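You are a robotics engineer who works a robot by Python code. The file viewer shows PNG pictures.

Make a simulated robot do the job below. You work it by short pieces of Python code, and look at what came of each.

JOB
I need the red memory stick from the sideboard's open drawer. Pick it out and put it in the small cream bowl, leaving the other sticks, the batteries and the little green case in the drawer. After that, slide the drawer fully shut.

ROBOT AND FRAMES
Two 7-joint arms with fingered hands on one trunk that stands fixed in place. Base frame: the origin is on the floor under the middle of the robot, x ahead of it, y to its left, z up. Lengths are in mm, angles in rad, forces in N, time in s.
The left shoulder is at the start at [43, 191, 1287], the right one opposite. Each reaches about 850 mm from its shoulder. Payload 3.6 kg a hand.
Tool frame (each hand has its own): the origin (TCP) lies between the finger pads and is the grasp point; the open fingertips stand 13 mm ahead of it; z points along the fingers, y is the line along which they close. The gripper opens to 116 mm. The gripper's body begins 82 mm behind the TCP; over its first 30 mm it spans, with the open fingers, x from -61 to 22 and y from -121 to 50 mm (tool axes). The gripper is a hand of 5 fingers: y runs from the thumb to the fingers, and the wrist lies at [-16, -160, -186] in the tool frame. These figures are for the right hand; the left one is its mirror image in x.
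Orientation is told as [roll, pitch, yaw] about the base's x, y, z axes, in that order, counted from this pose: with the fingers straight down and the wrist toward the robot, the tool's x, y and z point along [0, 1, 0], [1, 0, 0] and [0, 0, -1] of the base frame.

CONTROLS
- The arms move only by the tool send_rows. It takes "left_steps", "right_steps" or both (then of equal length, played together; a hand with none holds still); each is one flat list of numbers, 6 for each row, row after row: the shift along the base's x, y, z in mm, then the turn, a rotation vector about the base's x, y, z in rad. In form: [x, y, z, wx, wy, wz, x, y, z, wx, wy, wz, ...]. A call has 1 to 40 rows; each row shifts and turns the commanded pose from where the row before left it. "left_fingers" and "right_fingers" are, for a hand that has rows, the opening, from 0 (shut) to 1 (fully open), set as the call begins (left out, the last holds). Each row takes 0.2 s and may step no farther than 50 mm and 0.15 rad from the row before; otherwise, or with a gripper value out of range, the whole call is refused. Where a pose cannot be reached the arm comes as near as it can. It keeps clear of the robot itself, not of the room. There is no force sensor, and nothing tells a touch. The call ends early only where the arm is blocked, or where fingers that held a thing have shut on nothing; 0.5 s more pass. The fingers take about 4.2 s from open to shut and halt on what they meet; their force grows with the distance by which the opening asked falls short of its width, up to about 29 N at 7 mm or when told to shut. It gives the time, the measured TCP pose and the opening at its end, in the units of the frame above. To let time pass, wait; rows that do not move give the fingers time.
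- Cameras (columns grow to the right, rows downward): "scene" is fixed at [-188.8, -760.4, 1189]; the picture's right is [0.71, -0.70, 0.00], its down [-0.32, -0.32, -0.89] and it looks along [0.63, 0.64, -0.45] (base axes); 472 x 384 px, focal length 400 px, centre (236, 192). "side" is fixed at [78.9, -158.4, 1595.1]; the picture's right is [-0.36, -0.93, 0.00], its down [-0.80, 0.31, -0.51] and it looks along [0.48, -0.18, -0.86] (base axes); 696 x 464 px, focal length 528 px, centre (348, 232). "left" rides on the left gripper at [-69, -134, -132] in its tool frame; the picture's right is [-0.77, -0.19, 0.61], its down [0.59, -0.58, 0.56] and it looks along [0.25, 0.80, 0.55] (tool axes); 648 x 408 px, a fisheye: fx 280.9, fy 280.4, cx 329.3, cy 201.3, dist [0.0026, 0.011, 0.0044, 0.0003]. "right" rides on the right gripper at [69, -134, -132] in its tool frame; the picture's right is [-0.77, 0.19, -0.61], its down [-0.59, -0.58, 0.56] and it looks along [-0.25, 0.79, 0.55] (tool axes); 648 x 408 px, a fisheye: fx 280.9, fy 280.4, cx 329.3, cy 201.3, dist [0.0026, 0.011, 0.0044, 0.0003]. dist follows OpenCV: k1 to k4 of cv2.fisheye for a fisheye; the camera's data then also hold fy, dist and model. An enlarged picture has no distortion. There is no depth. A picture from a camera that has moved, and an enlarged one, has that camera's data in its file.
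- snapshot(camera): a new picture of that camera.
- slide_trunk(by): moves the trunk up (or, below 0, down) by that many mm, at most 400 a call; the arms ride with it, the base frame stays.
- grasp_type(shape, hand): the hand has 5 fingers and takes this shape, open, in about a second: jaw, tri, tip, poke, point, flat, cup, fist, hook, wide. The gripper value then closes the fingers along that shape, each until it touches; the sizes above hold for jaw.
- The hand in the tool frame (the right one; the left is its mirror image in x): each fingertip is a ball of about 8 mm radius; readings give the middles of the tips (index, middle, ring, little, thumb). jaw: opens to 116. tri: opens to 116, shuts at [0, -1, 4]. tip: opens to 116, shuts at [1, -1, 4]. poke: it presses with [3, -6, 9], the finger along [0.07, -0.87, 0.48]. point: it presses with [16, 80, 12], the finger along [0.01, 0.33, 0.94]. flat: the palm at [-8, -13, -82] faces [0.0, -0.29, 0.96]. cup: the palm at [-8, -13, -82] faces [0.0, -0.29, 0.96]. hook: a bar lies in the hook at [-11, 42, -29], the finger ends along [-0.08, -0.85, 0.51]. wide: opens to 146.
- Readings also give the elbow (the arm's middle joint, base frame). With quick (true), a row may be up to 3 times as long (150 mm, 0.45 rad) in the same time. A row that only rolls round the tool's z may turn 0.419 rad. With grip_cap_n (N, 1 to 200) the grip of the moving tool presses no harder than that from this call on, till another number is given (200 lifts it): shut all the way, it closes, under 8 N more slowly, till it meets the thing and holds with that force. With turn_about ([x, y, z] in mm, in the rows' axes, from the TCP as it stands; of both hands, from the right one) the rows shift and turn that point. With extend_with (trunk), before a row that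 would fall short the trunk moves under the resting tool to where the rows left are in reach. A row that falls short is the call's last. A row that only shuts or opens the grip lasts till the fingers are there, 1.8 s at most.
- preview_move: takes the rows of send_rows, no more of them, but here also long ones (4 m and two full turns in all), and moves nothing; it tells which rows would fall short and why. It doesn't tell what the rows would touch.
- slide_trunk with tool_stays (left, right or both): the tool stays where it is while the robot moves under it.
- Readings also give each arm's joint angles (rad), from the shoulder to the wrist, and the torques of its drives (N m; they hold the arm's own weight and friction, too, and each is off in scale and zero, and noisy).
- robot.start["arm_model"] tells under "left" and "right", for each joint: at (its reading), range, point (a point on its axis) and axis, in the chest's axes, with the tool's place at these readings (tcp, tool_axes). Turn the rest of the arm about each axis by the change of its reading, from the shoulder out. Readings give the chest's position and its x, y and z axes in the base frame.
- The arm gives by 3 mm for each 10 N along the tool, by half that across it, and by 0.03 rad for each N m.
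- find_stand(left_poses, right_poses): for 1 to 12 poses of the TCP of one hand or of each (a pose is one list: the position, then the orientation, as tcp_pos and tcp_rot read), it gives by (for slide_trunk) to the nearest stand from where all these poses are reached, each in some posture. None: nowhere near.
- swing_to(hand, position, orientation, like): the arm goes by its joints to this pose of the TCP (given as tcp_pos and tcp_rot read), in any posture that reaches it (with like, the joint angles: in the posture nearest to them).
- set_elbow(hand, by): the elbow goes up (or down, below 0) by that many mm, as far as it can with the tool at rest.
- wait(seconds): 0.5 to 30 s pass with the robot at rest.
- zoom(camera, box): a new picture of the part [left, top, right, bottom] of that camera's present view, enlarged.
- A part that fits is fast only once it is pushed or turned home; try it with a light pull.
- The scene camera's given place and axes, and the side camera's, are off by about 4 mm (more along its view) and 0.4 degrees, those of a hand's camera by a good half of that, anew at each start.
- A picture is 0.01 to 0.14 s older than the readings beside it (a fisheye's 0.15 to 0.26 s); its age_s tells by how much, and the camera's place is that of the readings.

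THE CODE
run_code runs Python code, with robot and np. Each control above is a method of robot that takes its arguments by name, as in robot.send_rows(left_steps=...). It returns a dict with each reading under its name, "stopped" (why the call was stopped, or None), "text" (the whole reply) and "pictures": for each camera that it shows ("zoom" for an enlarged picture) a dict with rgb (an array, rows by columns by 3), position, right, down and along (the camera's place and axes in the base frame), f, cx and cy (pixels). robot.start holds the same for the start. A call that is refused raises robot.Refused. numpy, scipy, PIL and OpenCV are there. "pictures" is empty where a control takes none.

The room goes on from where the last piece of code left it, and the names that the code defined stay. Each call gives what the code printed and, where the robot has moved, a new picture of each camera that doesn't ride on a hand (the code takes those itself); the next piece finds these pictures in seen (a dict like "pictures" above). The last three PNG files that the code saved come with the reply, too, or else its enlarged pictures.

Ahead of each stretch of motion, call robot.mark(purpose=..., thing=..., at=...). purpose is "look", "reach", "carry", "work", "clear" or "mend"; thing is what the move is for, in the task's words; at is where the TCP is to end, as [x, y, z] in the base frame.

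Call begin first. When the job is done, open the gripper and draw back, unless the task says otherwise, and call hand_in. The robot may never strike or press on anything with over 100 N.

Request:
begin()

```text
The code runs in /workdir/runs/start0.
time_s: 0.0
left_tcp_pos: [495.2, -61.8, 984.6]
left_tcp_rot: [0.0, 0.001, -0.001]
left_grip_width: 115.9
left_shape: jaw
left_fingertips: [[-9.5, 65.8, 4.7], [10.9, 65.5, 5.2], [27.6, 65.9, 0.3], [44.0, 66.1, -19.4], [-0.3, -67.1, 4.6]]
left_joint angles: [0.623, 0.113, -0.77, 1.92, -0.182, -1.712, 0.906]
left_joint torques: [13.13, -2.34, 4.28, 5.63, -1.06, 0.92, -0.01]
left_elbow: [226.1, 186.5, 1031.9]
right_tcp_pos: [240.7, -359.7, 957.0]
right_tcp_rot: [-0.001, 0.0, 0.0]
right_grip_width: 115.9
right_shape: jaw
right_fingertips: [[9.4, 65.5, 4.8], [-9.8, 66.5, 4.7], [-27.8, 66.6, 0.0], [-44.0, 66.3, -20.5], [0.6, -66.7, 3.7]]
right_joint angles: [-1.004, 0.756, 0.459, 2.496, 0.792, -0.661, 0.169]
right_joint torques: [-3.94, 4.7, 4.72, 4.71, -0.14, 1.4, 0.02]
right_elbow: [-206.3, -380.0, 1183.5]
trunk travel left (down, up): [-477.0, 285.0]
chest position: [11.6, 0.4, 1284.0]
chest axes: [[0.9993, -0.0004, -0.0387], [0.0004, 1.0, 0.0003], [0.0387, -0.0003, 0.9993]]
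at 0 s; pictures: scene, side
```

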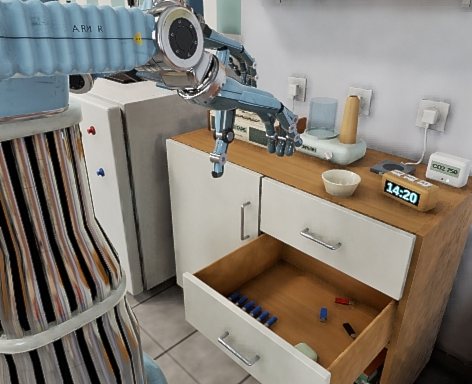

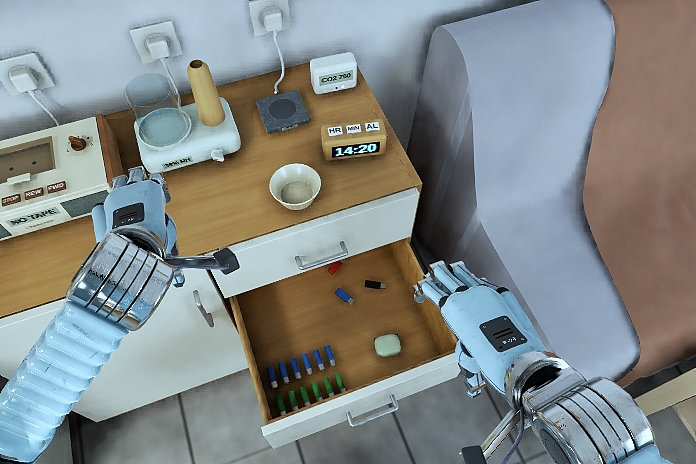

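```python
from PIL import Image
import cv2
print(robot.start.keys())
print(robot.start['arm_model'])
def save(p,name): Image.fromarray(p['rgb']).save(name)
z1=robot.zoom(camera='side',box=[200,220,480,460])['pictures']['zoom']
z2=robot.zoom(camera='scene',box=[170,200,420,384])['pictures']['zoom']
z3=robot.zoom(camera='scene',box=[300,275,380,345])['pictures']['zoom']
for z in (z1,z2,z3): print({k:(v if k!='rgb' else v.shape) for k,v in z.items()})
save(z1,'a.png');save(z2,'b.png');save(z3,'c.png')
```

```text
dict_keys(['stopped', 'text', 'time_s', 'left_tcp_pos', 'left_tcp_rot', 'left_grip_width', 'left_shape', 'left_fingertips', 'left_joint angles', 'left_joint torques', 'left_elbow', 'right_tcp_pos', 'right_tcp_rot', 'right_grip_width', 'right_shape', 'right_fingertips', 'right_joint angles', 'right_joint torques', 'right_elbow', 'trunk travel left (down, up)', 'chest position', 'chest axes', 'pictures', 'arm_model'])
{'left': {'at': [0.62238, 0.11292, -0.76899, 1.91916, -0.18204, -1.71287, 0.90548], 'range': [[-1.15192, 2.96706], [-0.40143, 2.56563], [-2.56563, 2.56563], [0.03491, 2.51327], [-2.86234, 2.86234], [-2.00713, 2.00713], [-3.00197, 3.00197]], 'point': [[19.8, 125.0, 0.1], [31.5, 191.9, 3.7], [85.2, 197.3, -72.9], [225.1, 186.4, -242.7], [271.9, 108.2, -210.5], [327.2, -44.3, -100.8], [369.5, -44.3, -136.0]], 'axis': [[0.0, -0.9554, -0.2952], [0.8124, -0.1721, 0.5571], [-0.5729, -0.0581, 0.8176], [-0.6428, -0.587, -0.4921], [-0.2824, 0.7788, -0.5601], [-0.5033, -0.6173, -0.6047], [-0.7684, -0.0004, 0.6399]], 'slides': [False, False, False, False, False, False, False], 'tcp': [494.4, -60.4, -280.9], 'tool_axes': [[-0.0003, 1.0, 0.0003], [0.9993, 0.0003, 0.0386], [0.0386, 0.0003, -0.9993]]}, 'right': {'at': [-1.00374, 0.7552, 0.45867, 2.4953, 0.79186, -0.662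, 0.17], 'range': [[-1.15192, 2.96706], [-0.40143, 2.56563], [-2.56563, 2.56563], [0.03491, 2.51327], [-2.86234, 2.86234], [-2.00713, 2.00713], [-3.00197, 3.00197]], 'point': [[19.8, -124.2, 0.2], [2.9, -189.5, 9.1], [-68.0, -242.2, -21.9], [-214.7, -381.7, -108.9], [-121.4, -395.3, -130.1], [73.3, -374.9, -137.9], [115.5, -374.9, -173.2]], 'axis': [[-0.0001, -0.9553, 0.2958], [-0.5372, 0.2495, 0.8057], [-0.7576, -0.5627, -0.3308], [0.0946, -0.5962, 0.7973], [0.9937, 0.1043, -0.0399], [0.1087, -0.9853, 0.1314], [0.7681, -0.0007, -0.6403]], 'slides': [False, False, False, False, False, False, False], 'tcp': [240.3, -358.9, -318.1], 'tool_axes': [[-0.0004, 1.0, -0.0015], [0.9993, 0.0004, 0.0381], [0.0381, -0.0014, -0.9993]]}}
{'position': array([  78.9, -158.4, 1595.1]), 'right': array([-0.3575, -0.9339,  0.    ]), 'down': array([-0.8022,  0.3071, -0.512 ]), 'along': array([ 0.4782, -0.1831, -0.859 ]), 'f': 1020.3, 'cx': 363.5, 'cy': 23.2, 'age_s': 0.031, 'rgb': (464, 696, 3)}
{'position': array([-188.8, -760.4, 1189. ]), 'right': array([ 0.7123, -0.7019,  0.    ]), 'down': array([-0.3169, -0.3216, -0.8923]), 'along': array([ 0.6263,  0.6356, -0.4515]), 'f': 755.2, 'cx': 124.6, 'cy': 21.5, 'age_s': 0.04, 'rgb': (384, 472, 3)}
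{'position': array([-188.8, -760.4, 1189. ]), 'right': array([ 0.7123, -0.7019,  0.    ]), 'down': array([-0.3169, -0.3216, -0.8923]), 'along': array([ 0.6263,  0.6356, -0.4515]), 'f': 2194.4, 'cx': -334.5, 'cy': -455.3, 'age_s': 0.04, 'rgb': (384, 472, 3)}
at 0 s; pictures: a.png, b.png, c.png
```

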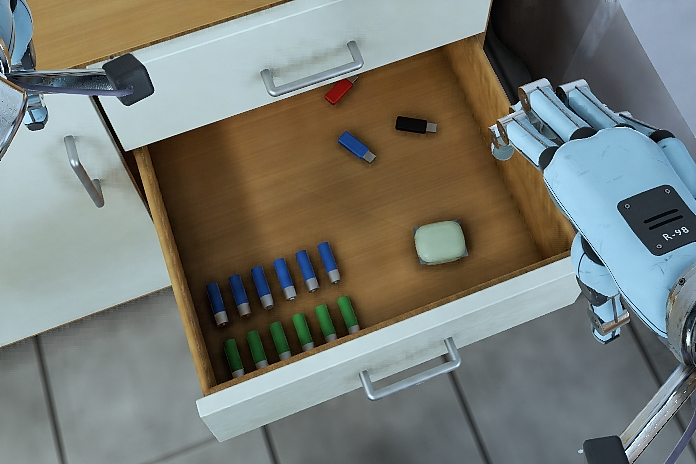

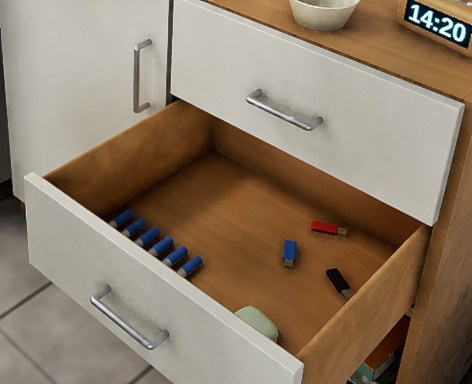

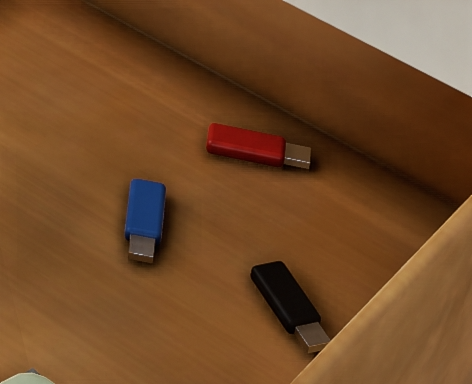

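```python
def ray(p,u,v):
    if 'dist' in p and p.get('dist') is not None:
        K=np.array([[p['f'],0,p['cx']],[0,p['fy'],p['cy']],[0,0,1.]])
        xy=cv2.fisheye.undistortPoints(np.array([[[u,v]]],float),K,np.array(p['dist'],float))[0,0]
    else: xy=((u-p['cx'])/p['f'],(v-p['cy'])/p['f'])
    d=xy[0]*np.array(p['right'])+xy[1]*np.array(p['down'])+np.array(p['along'])
    return np.array(p['position'],float),d/np.linalg.norm(d)
def tri(*obs):
    A=np.zeros((3,3));b=np.zeros(3);R=[ray(*o) for o in obs]
    for o,d in R:
        M=np.eye(3)-np.outer(d,d);A+=M;b+=M@o
    X=np.linalg.solve(A,b)
    return X.round(1),[round(float(np.linalg.norm(np.cross(X-o,d))),1) for o,d in R]
def onz(p,u,v,z):
    o,d=ray(p,u,v);return (o+d*(z-o[2])/d[2]).round(1)
def proj(p,X):
    X=np.atleast_2d(np.array(X,float))-np.array(p['position'])
    c=np.stack([X@np.array(p['right']),X@np.array(p['down']),X@np.array(p['along'])],1)
    if p.get('dist') is not None:
        K=np.array([[p['f'],0,p['cx']],[0,p['fy'],p['cy']],[0,0,1.]])
        return cv2.fisheye.projectPoints(c[None],np.zeros(3),np.zeros(3),K,np.array(p['dist'],float))[0][0]
    return np.stack([p['cx']+p['f']*c[:,0]/c[:,2],p['cy']+p['f']*c[:,1]/c[:,2]],1)
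print('blue',tri((z1,353,144),(z3,146,207)))
print('black',tri((z1,411,124),(z3,285,293)))
print('red',tri((z1,339,91),(z3,246,141)))
print('front top left outer',tri((z1,198,405),(z2,25,177)))
print('upper drawer bottom left',tri((z1,125,151),(z2,171,93)))
print('upper drawer bottom right',tri((z1,485,31),(z2,433,226)))
print('upper handle L',tri((z1,272,93),(z2,249,99)))
print('upper handle R',tri((z1,360,63),(z2,310,128)))
print('lower handle L',tri((z1,372,397),(z2,93,300)))
print('lower handle R',tri((z1,457,364),(z2,151,347)))
z4=robot.zoom(camera='side',box=[300,235,420,315])['pictures']['zoom']
hr=robot.snapshot(camera='right')['pictures']['right']
hl=robot.snapshot(camera='left')['pictures']['left']
print({k:(v if k!='rgb' else v.shape) for k,v in hr.items()})
save(z4,'a.png');save(hr,'b.png');save(hl,'c.png')
```

```text
blue (array([ 581.5, -334.6,  387.4]), [6.2, 6.2])
black (array([ 581.3, -415. ,  387. ]), [6.1, 6.1])
red (array([ 659.4, -344.1,  387.9]), [6.1, 6.1])
front top left outer (array([310.9, -68.9, 522.7]), [9.8, 9.8])
upper drawer bottom left (array([605.6, -70.2, 529.7]), [6.1, 6.1])
upper drawer bottom right (array([ 603.7, -514.3,  532.9]), [4.5, 4.5])
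upper handle L (array([ 576.4, -241.7,  609.4]), [5.0, 5.0])
upper handle R (array([ 576.1, -342.9,  610.4]), [5.3, 5.3])
lower handle L (array([ 273.3, -241.8,  445.4]), [5.4, 5.4])
lower handle R (array([ 273.4, -341.6,  444.9]), [4.3, 4.3])
{'position': array([ 102. , -289.8, 1089. ]), 'right': array([ 0.1858, -0.769 ,  0.6116]), 'down': array([-0.5769, -0.5892, -0.5656]), 'along': array([ 0.7953, -0.2477, -0.5532]), 'f': 280.9, 'cx': 329.3, 'cy': 201.3, 'fy': 280.4, 'dist': array([0.0026, 0.011 , 0.0044, 0.0003]), 'model': 'fisheye', 'age_s': 0.188, 'rgb': (408, 648, 3)}
at 0 s; pictures: a.png, b.png, c.png
```

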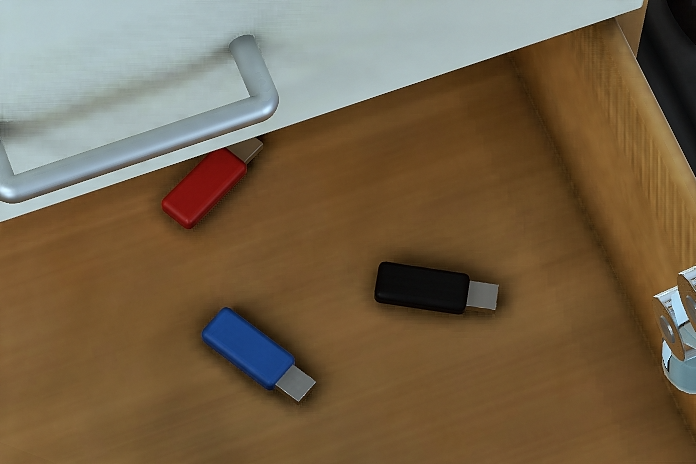

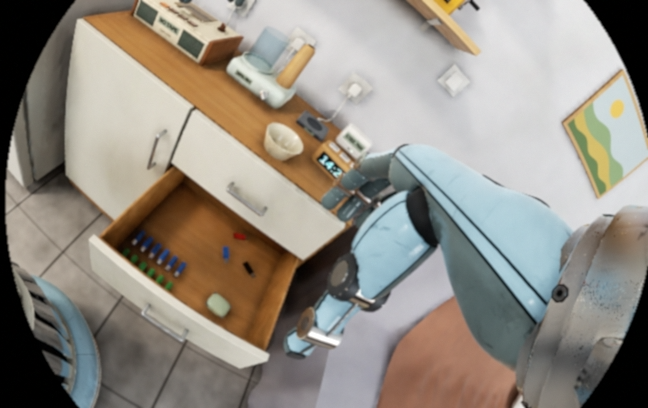

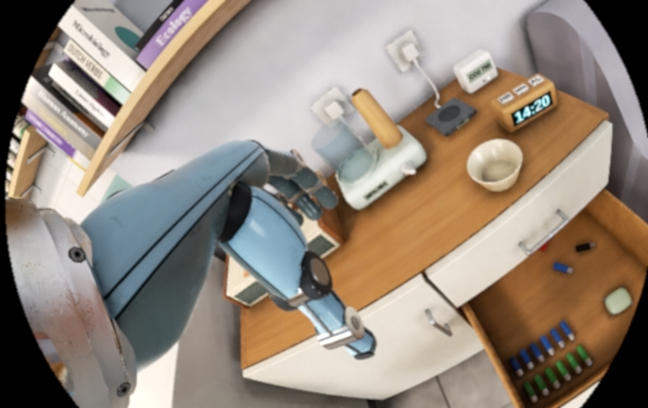

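```python
zr=robot.zoom(camera='right',box=[80,130,350,380])['pictures']['zoom']
zl=robot.zoom(camera='left',box=[420,120,648,408])['pictures']['zoom']
zr2=robot.zoom(camera='right',box=[200,210,300,290])['pictures']['zoom']
for z in (zr,zl,zr2): print({k:(v if k!='rgb' else v.shape) for k,v in z.items()})
def save2(p,name,s=2): 
    im=Image.fromarray(p['rgb']); im.resize((im.width*s,im.height*s),Image.BICUBIC).save(name)
save2(zr,'a.png');save2(zl,'b.png');save2(zr2,'c.png')
```

```text
{'position': array([ 102. , -289.8, 1089. ]), 'right': array([ 0.1858, -0.769 ,  0.6116]), 'down': array([-0.5769, -0.5892, -0.5656]), 'along': array([ 0.7953, -0.2477, -0.5532]), 'f': 415.7, 'cx': 612.2, 'cy': 178.0, 'age_s': 0.188, 'rgb': (648, 648, 3)}
{'position': array([ 361.3, -130. , 1116.6]), 'right': array([-0.1864, -0.768 , -0.6128]), 'down': array([-0.5763,  0.5906, -0.5649]), 'along': array([ 0.7958,  0.2477, -0.5526]), 'f': 151.1, 'cx': 323.8, 'cy': 323.8, 'age_s': 0.189, 'rgb': (648, 648, 3)}
{'position': array([ 102. , -289.8, 1089. ]), 'right': array([ 0.1858, -0.769 ,  0.6116]), 'down': array([-0.5769, -0.5892, -0.5656]), 'along': array([ 0.7953, -0.2477, -0.5532]), 'f': 1584.1, 'cx': 813.4, 'cy': 19.4, 'age_s': 0.188, 'rgb': (648, 648, 3)}
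at 0 s; pictures: a.png, b.png, c.png
```

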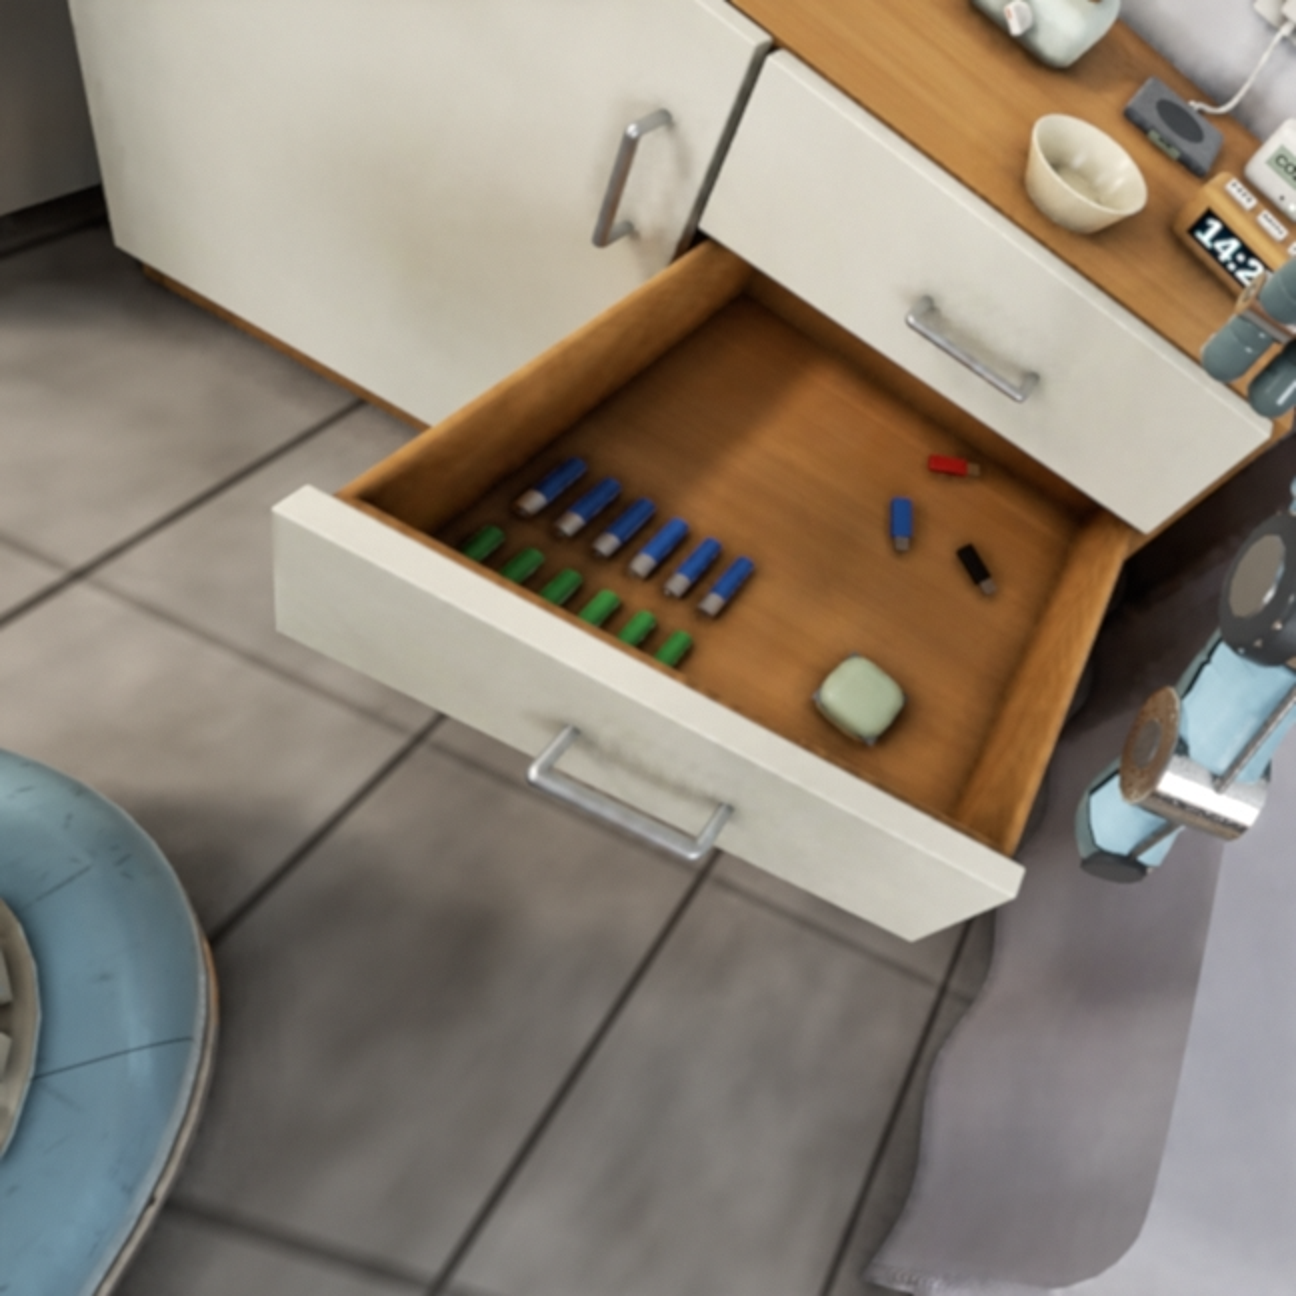

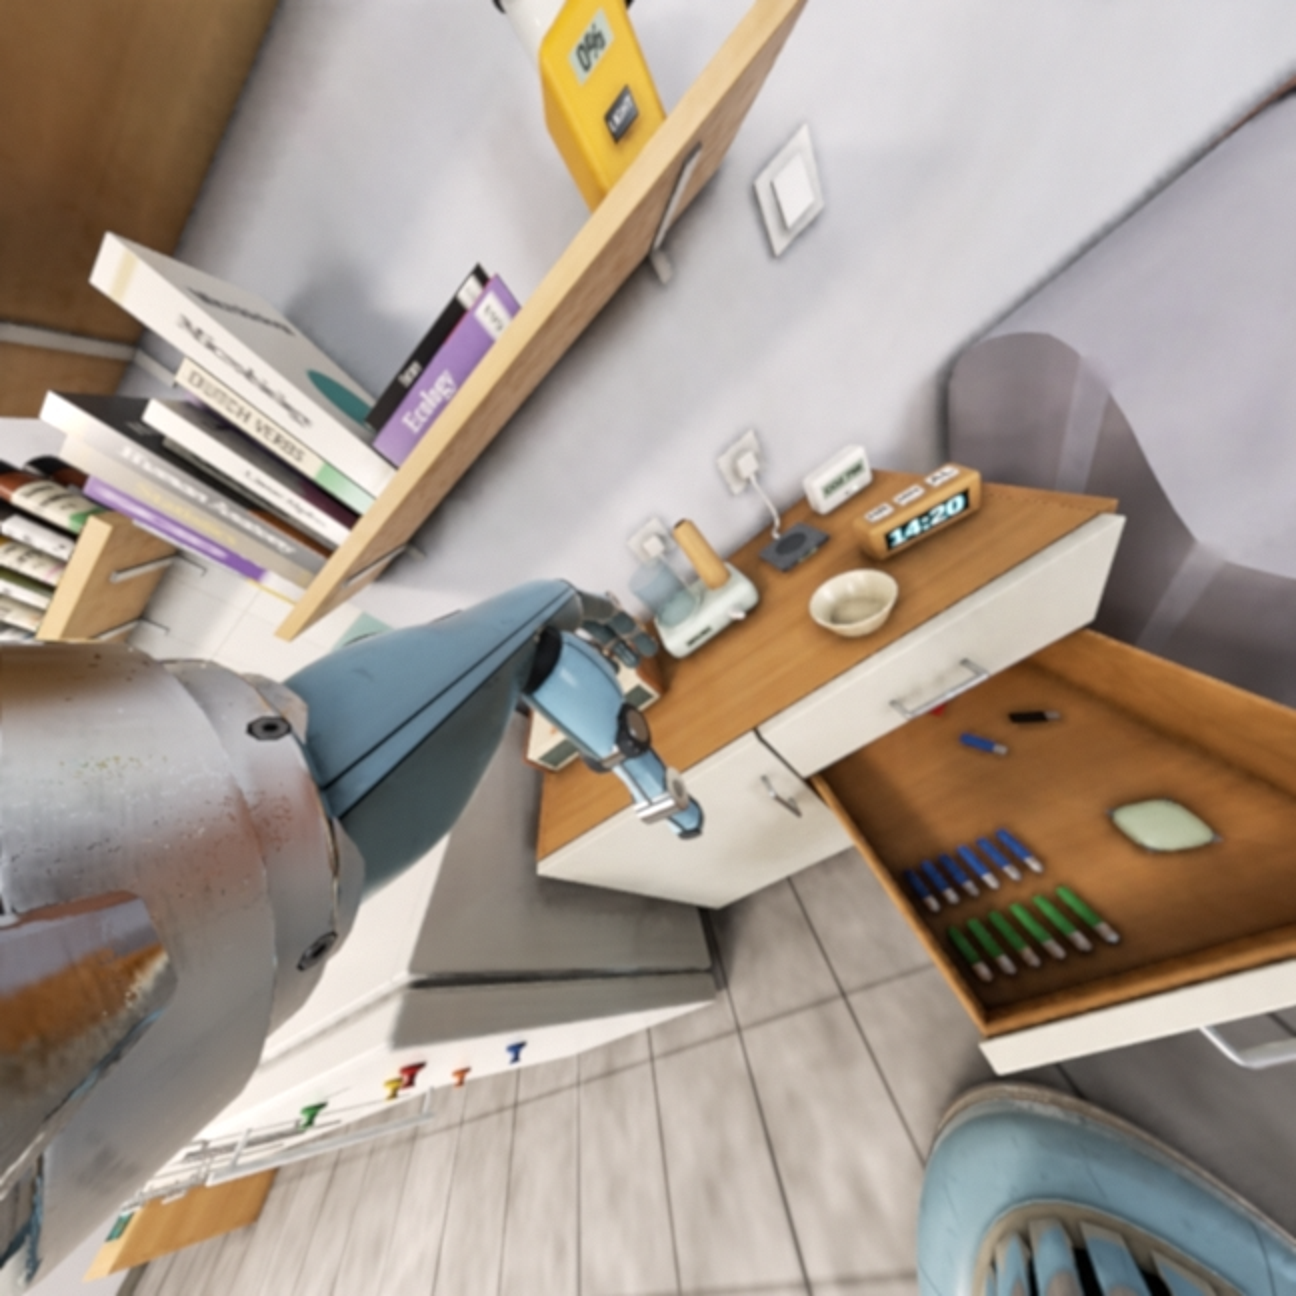

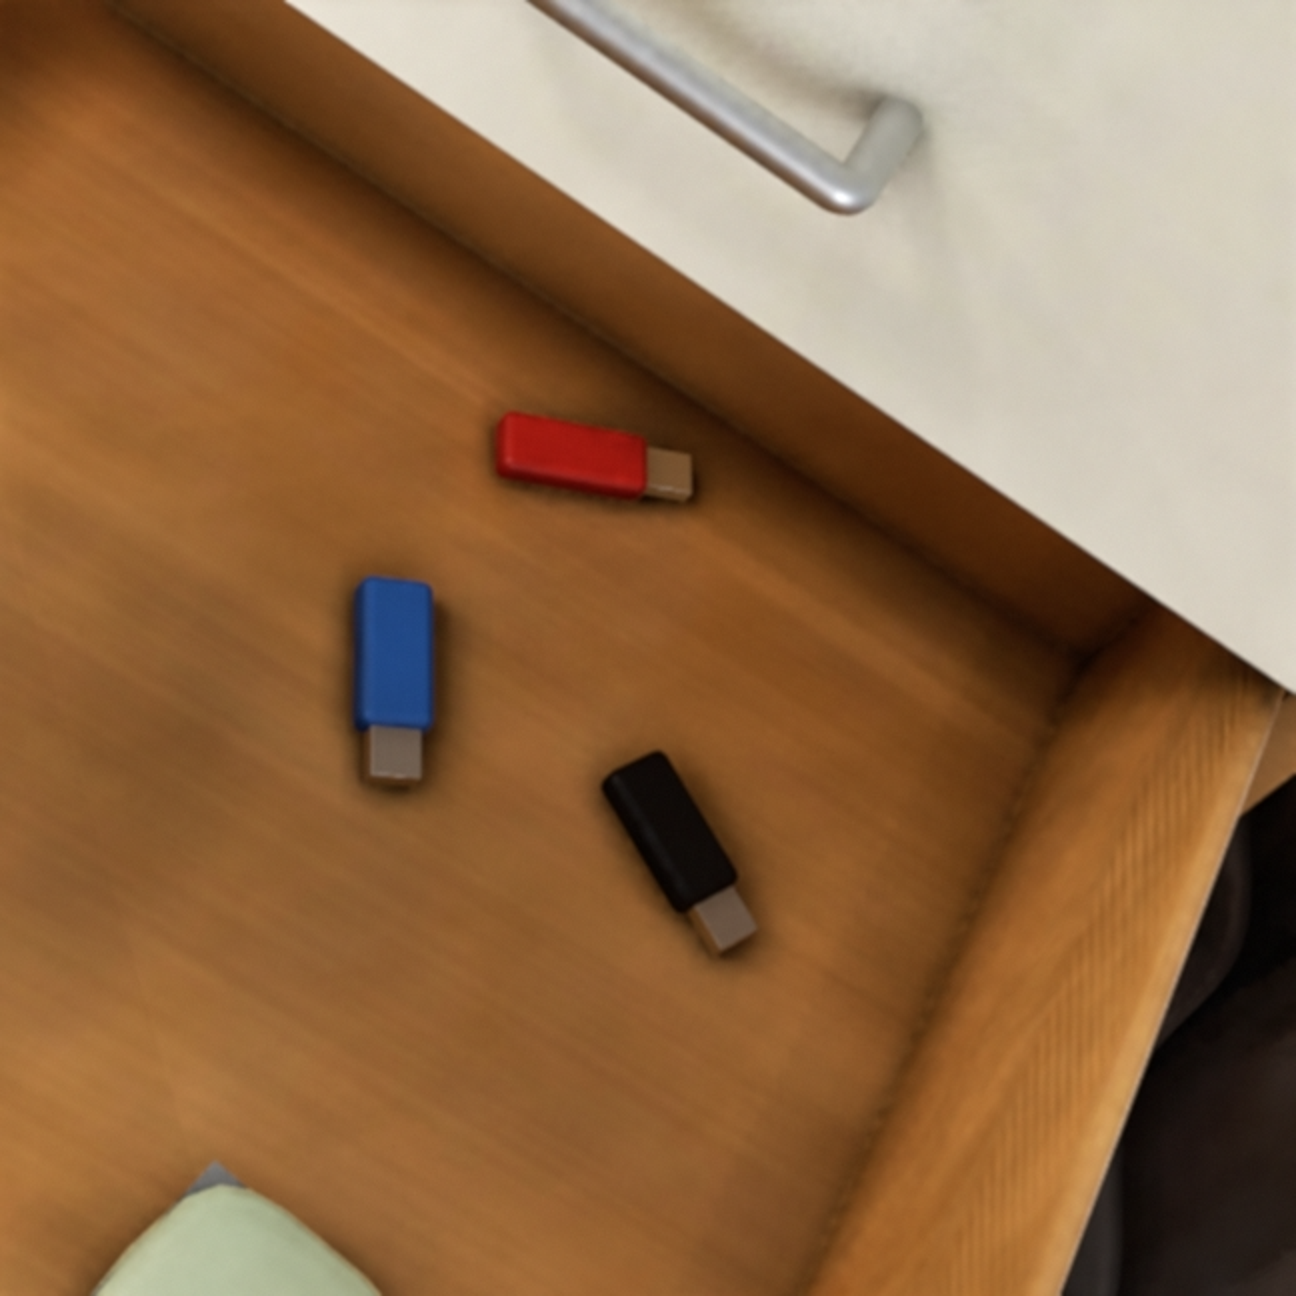

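```python
z5=robot.zoom(camera='scene',box=[250,150,440,310])['pictures']['zoom']
z6=robot.zoom(camera='side',box=[195,140,435,305])['pictures']['zoom']
z7=robot.zoom(camera='scene',box=[175,255,340,384])['pictures']['zoom']
save2(z5,'a.png');save2(z6,'b.png');save2(z7,'c.png')
```

```text
at 0 s; pictures: a.png, b.png, c.png
```

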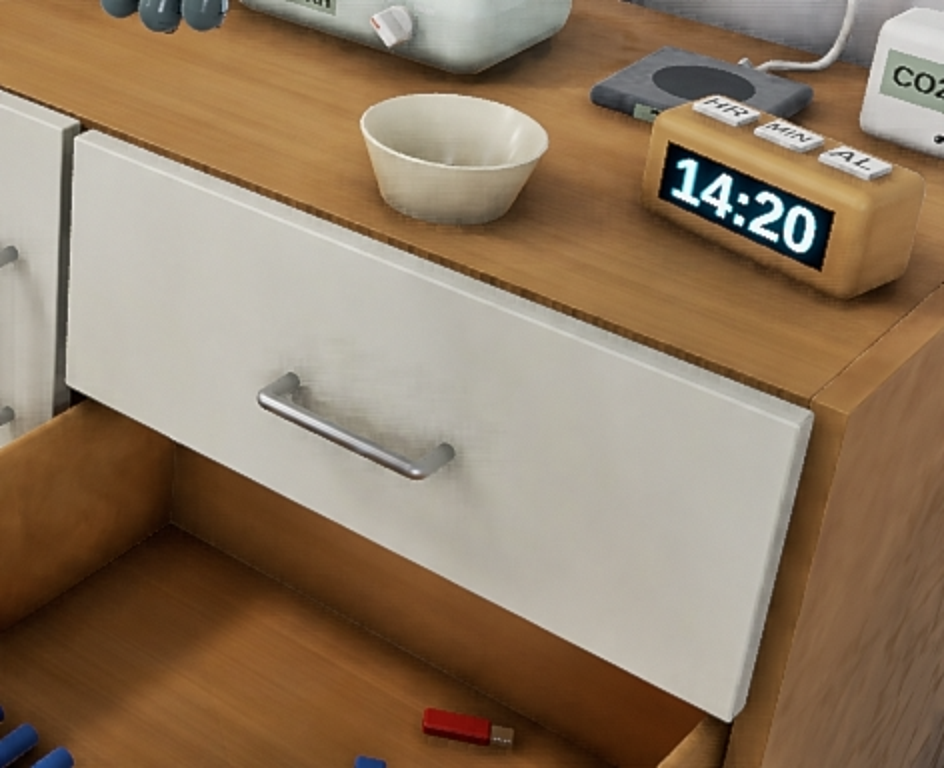

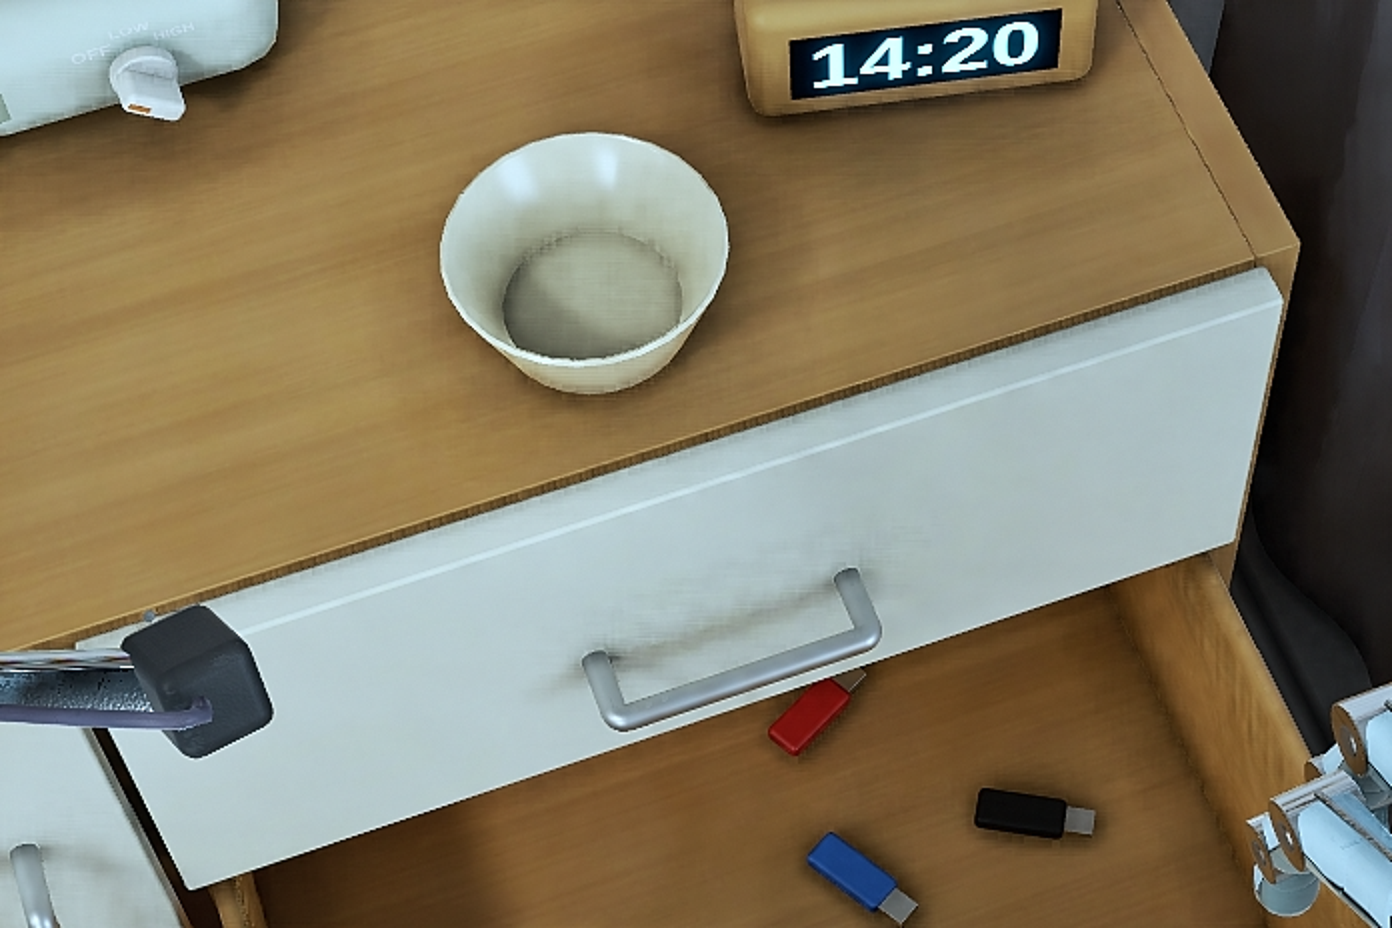

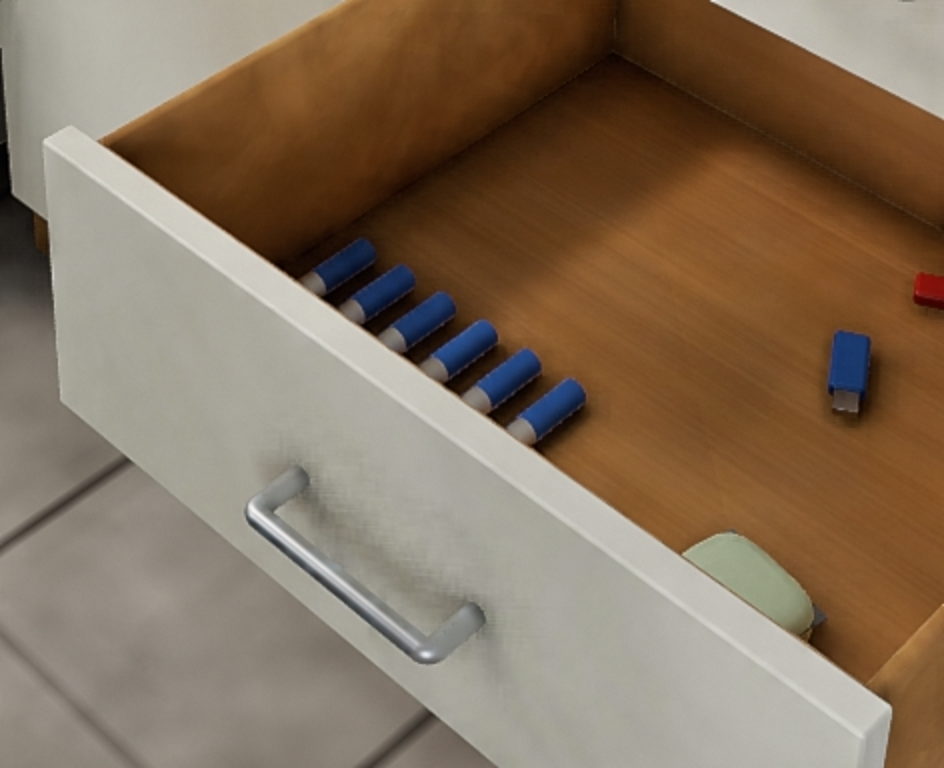

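```python
z8=robot.zoom(camera='side',box=[240,310,470,464])['pictures']['zoom']
zl2=robot.zoom(camera='left',box=[450,130,620,310])['pictures']['zoom']
save2(z8,'a.png');save2(zl2,'b.png');save2(z3,'c.png')
```

```text
at 0 s; pictures: a.png, b.png, c.png
```

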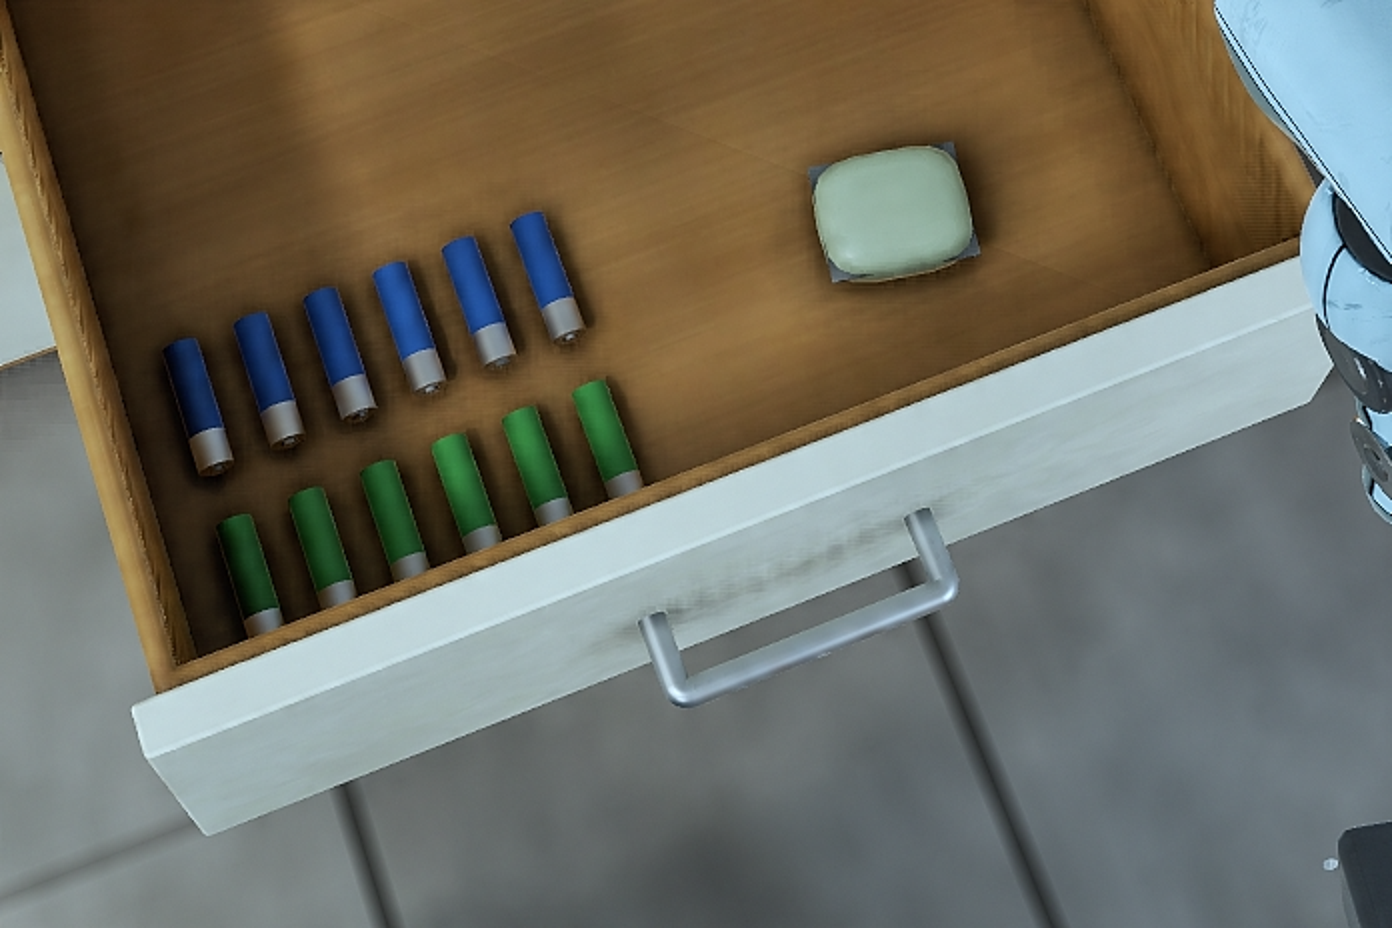

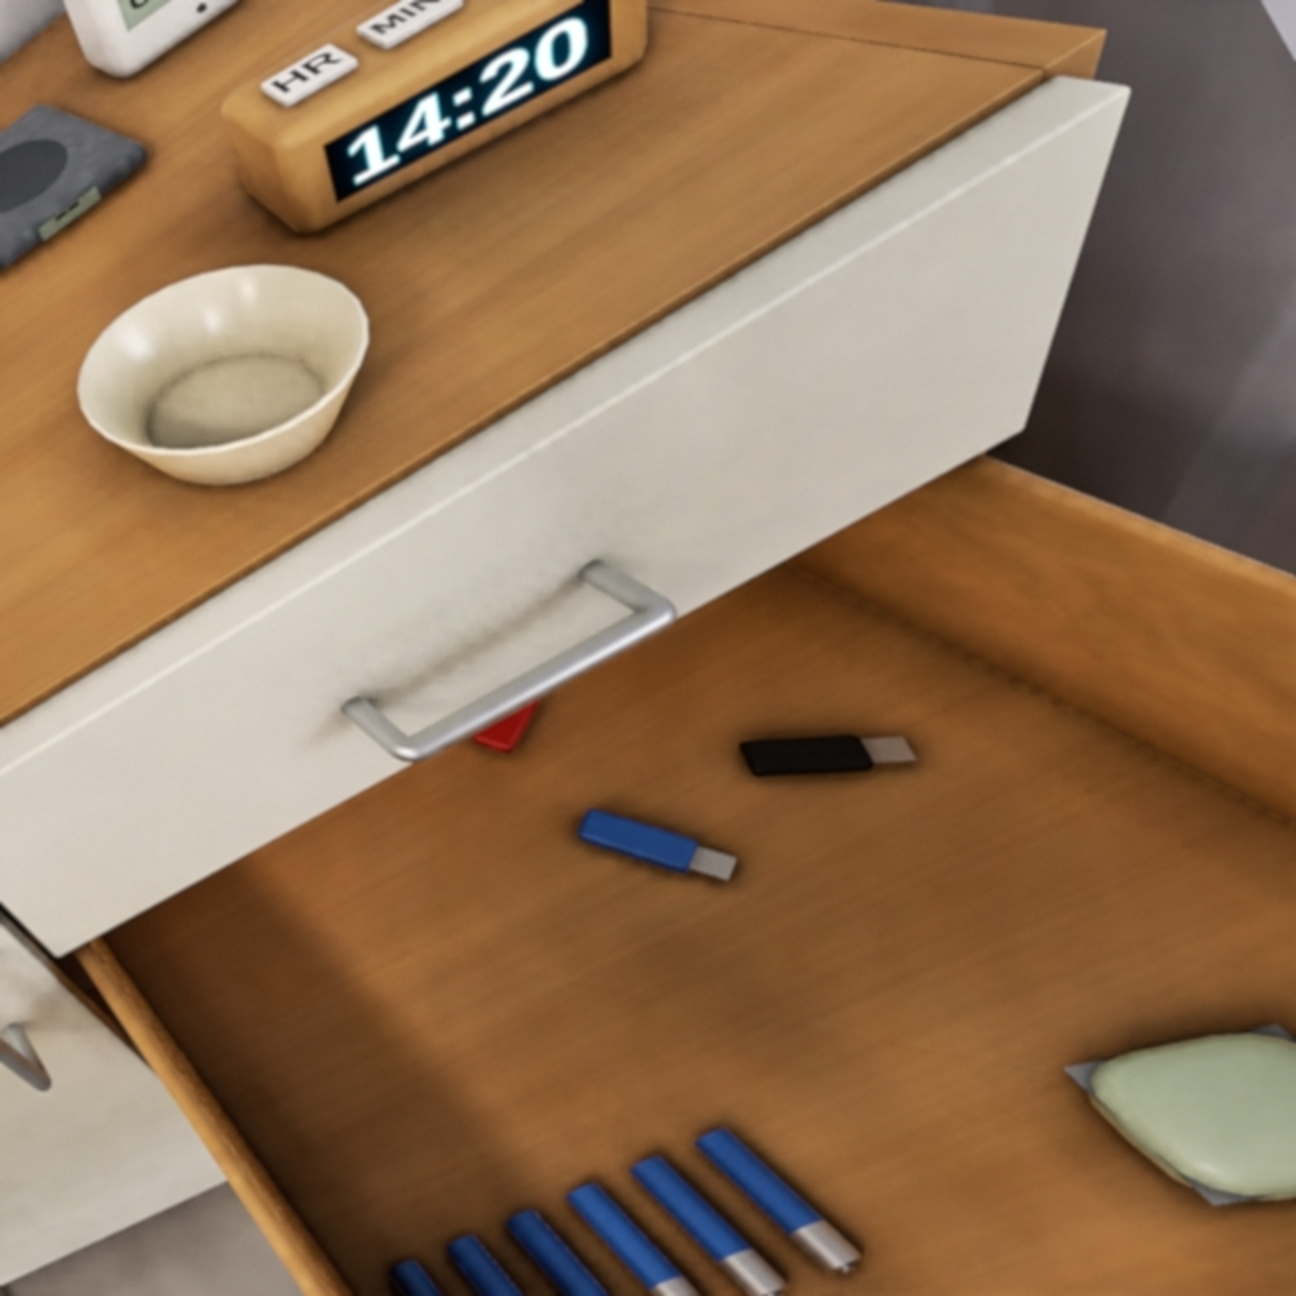

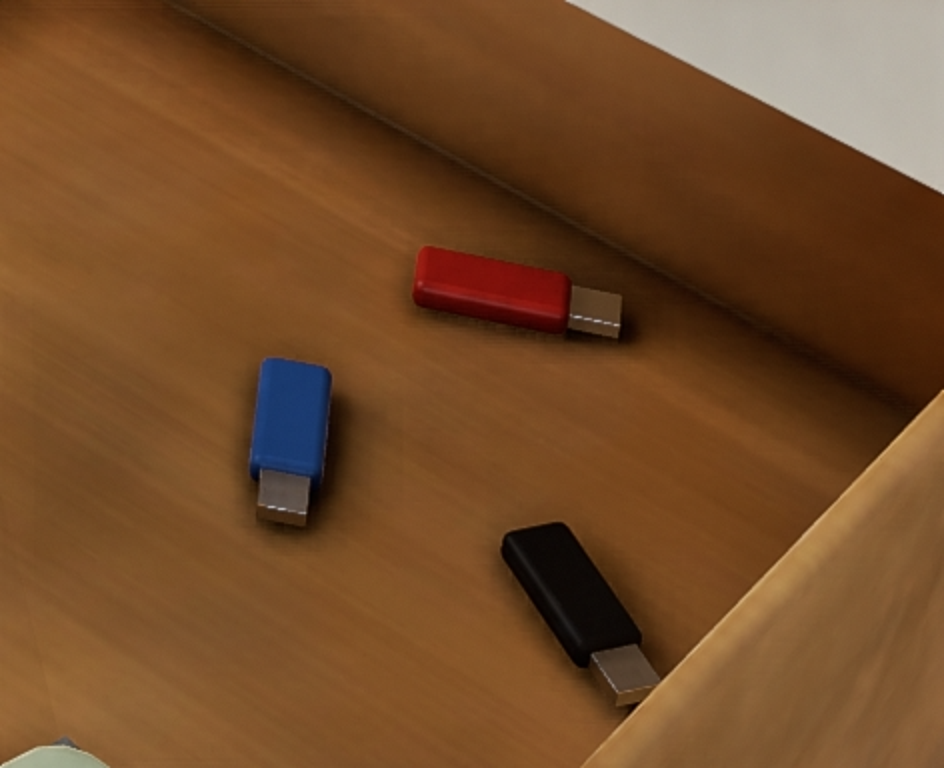

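```python
from scipy.spatial.transform import Rotation as Rot
from scipy.optimize import least_squares
for z in (z1,z4,z6,z8): z['cam']='side'
for z in (z2,z3,z5,z7): z['cam']='scene'
for z in (zr,zr2): z['cam']='right'
for z in (zl,zl2): z['cam']='left'
h=lambda p,u,v:(p,u/2,v/2)
OBS={
'uhL':[h(z5,267,399),h(z6,620,717),h(zr,913,320),h(zl2,407,749)],
'uhR':[h(z5,416,470),h(z6,868,635),h(zr2,847,192),h(zl2,662,611)],
'lhL':[h(z7,259,512),h(z8,683,693),h(zr,537,773)],
'lhR':[h(z7,426,650),h(z8,944,589),h(zr,693,850)],
'uBL':[h(z5,66,384),h(z6,189,890),h(zr,699,228),h(zl2,59,957)],
'uBR':[h(z5,731,723),h(z6,1234,541),h(zr,1146,535),h(zl2,1025,428)],
'uTR':[h(z5,799,427),h(z6,1282,301),h(zl2,1130,91)],
'topR':[h(z5,847,413),h(z6,1300,241),h(zl2,1106,31)],
'lTL':[h(z7,44,141),h(z8,149,758),h(zr,273,509),h(zl,1000,1073)],
'lTLi':[h(z7,71,125),h(z8,132,708),h(zr,307,485),h(zl,980,1043)],
'lBL':[h(z7,61,400),h(z8,207,835),h(zr,276,629)],
'lTR':[h(z7,864,737),h(zr,1017,896)],
'blueP':[h(z3,285,490),(z4,296,383),h(zr2,395,752),h(zl2,714,863)],
'blackP':[h(z3,625,669),(z4,483,295),h(zr2,724,918),h(zl2,888,750)],
'blue':[h(z3,293,412),(z4,248,346),h(zr2,394,647),h(zl2,638,839)],
'black':[h(z3,572,587),(z4,422,286),h(zr2,670,827),h(zl2,806,754)],
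'red':[h(z3,495,279),(z4,204,186),h(zr2,574,450)],
'redP':[h(z3,596,305),h(zr2,669,470)],
'bowlrim':[h(z5,454,131),h(z6,585,249),h(zr,1088,166),h(zl2,224,358)],
'backL':[h(z7,615,53),h(zr,745,293)],
'clkBL':[h(z5,657,197),h(z6,791,100),h(zl2,338,202)],
'clkBR':[h(z5,822,271),h(z6,1058,67),h(zl2,611,57)],
}
CAMS=['scene','side','right','left']
def corr(p,e):
    q=dict(p);A=np.stack([p['right'],p['down'],p['along']],1)
    q['position']=np.array(p['position'])+A@e[:3]
    B=A@Rot.from_rotvec(e[3:]).as_matrix()
    q['right'],q['down'],q['along']=B.T
    return q
def BA(OBS,extra=None):
    names=list(OBS)
    X0=np.array([tri(*OBS[n])[0] for n in names])
    def res(x):
        E=x[:24].reshape(4,6);X=x[24:].reshape(-1,3);r=[]
        for n,P in zip(names,X):
            for p,u,v in OBS[n]:
                r+=list((proj(corr(p,E[CAMS.index(p['cam'])]),P)[0]-[u,v])/(0.6+p['f']/3000))
        for i,s in enumerate([1,1,.55,.55]):
            r+=list(E[i]/(s*np.array([3,3,5,.005,.005,.005])))
        D=dict(zip(names,X))
        for a,b in [('uhL','uhR'),('lhL','lhR'),('uBL','uBR'),('lTL','lTR'),('blue','red'),('blue','black')]: r.append((D[a][2]-D[b][2])/.5)
        r+=list((D['uTR'][:2]-D['uBR'][:2])/.7)+list((D['lTL'][:2]-D['lBL'][:2])/.7)
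        if extra: r+=extra(D)
        return np.array(r)
    s=least_squares(res,np.r_[np.zeros(24),X0.ravel()],x_scale='jac',loss='soft_l1')
    return s.x[:24].reshape(4,6),dict(zip(names,s.x[24:].reshape(-1,3))),s
np.set_printoptions(suppress=True,precision=3,linewidth=160)
E,PT,s=BA(OBS)
print(E,s.cost,np.abs(s.fun).max())
for n in PT: print(n,PT[n].round(1))
C=lambda p:corr(p,E[CAMS.index(p['cam'])])
zt=PT['red'][2]
print('red corners',[onz(C(zr2),u/2,v/2,zt) for u,v in [(507,411),(648,435),(643,490),(501,467)]])
print('back wall',[onz(C(zr2),u/2,v/2,zt-8) for u,v in [(110,0),(1083,660),(830,1240)]])
print('bowl',[onz(C(z6),u/2,v/2,PT['bowlrim'][2]) for u,v in [(440,255),(730,245),(590,132),(585,366)]])
```

```text
[[ 1.081  0.306 -2.831  0.006  0.003  0.   ]
 [ 3.495  1.527  0.099 -0.004 -0.    -0.002]
 [ 0.007 -1.837  0.31   0.001 -0.    -0.003]
 [ 0.139  0.578  0.321  0.002  0.001  0.004]] 23.06980901502368 2.6295694985839604
uhL [ 569.4 -246.6  619. ]
uhR [ 568.3 -344.6  619.2]
lhL [ 269.2 -246.5  457.2]
lhR [ 268.7 -342.9  457.2]
uBL [596.3 -76.  540.5]
uBR [ 595.9 -515.1  540.5]
uTR [ 596.3 -514.6  712.1]
topR [ 613.8 -528.4  718.8]
lTL [296.5 -76.5 537.9]
lTLi [313.2 -75.6 536.9]
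lBL [296.4 -76.  382.5]
lTR [ 296.2 -514.8  538. ]
blueP [ 550.2 -350.6  398.4]
blackP [ 559.9 -439.6  397.4]
blue [ 572.8 -337.2  399.3]
black [ 572.4 -417.1  399. ]
red [ 651.5 -346.3  399.3]
redP [ 663.6 -369.9  398.6]
bowlrim [ 672.4 -281.4  759. ]
backL [690.8 -95.5 395. ]
clkBL [ 729.9 -375.   733.3]
clkBR [ 710.3 -472.4  732.7]
red corners [array([ 650.2, -326.3,  399.3]), array([ 669.1, -360.2,  399.3]), array([ 653.1, -366.9,  399.3]), array([ 634.4, -333.2,  399.3])]
back wall [array([ 696.6, -182.7,  391.3]), array([ 694.9, -499.1,  391.3]), array([ 505.8, -500.1,  391.3])]
bowl [array([ 689.2, -232.4,  759. ]), array([ 657.8, -327.2,  759. ]), array([ 721.7, -297.2,  759. ]), array([ 627.9, -265. ,  759. ])]
at 0 s; pictures: none, as the robot has not moved
```

```python
R0=np.array([[0,1,0],[1,0,0],[0,0,-1.]]).T
def Rm(rpy): return Rot.from_euler('xyz',rpy).as_matrix()@R0
def rpy(R): return Rot.from_matrix(R@R0.T).as_euler('xyz')
def zoom(cam,box):
    z=robot.zoom(camera=cam,box=[float(b) for b in box])['pictures']['zoom'];z['cam']=cam;return z
ha=zoom('scene',[140,20,320,185]);hb=zoom('side',[400,250,680,464]);hc=zoom('side',[40,155,260,345])
save2(ha,'a.png',3);save2(hb,'b.png');save2(hc,'c.png')
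for hand in ('right','left'):
  for yaw in (0.1,0.5,0.8):
    for roll in (-0.6,-0.3,0,0.3):
        r=robot.find_stand(**{hand+'_poses':[[650,-345,404,roll,0,yaw]]})
        print(hand,yaw,roll,r['text'][:150].replace('\n',' '))
```

```text
right 0.1 -0.6 by: -400.0
right 0.1 -0.3 by: -400.0
right 0.1 0 by: -400.0
right 0.1 0.3 by: -400.0
right 0.5 -0.6 by: -400.0
right 0.5 -0.3 by: -400.0
right 0.5 0 by: -400.0
right 0.5 0.3 by: None
right 0.8 -0.6 by: -400.0
right 0.8 -0.3 by: -400.0
right 0.8 0 by: None
right 0.8 0.3 by: None
left 0.1 -0.6 by: None
left 0.1 -0.3 by: None
left 0.1 0 by: None
left 0.1 0.3 by: None
left 0.5 -0.6 by: None
left 0.5 -0.3 by: None
left 0.5 0 by: None
left 0.5 0.3 by: None
left 0.8 -0.6 by: None
left 0.8 -0.3 by: None
left 0.8 0 by: None
left 0.8 0.3 by: None
at 0 s; pictures: scene, side, a.png, b.png, c.png
```

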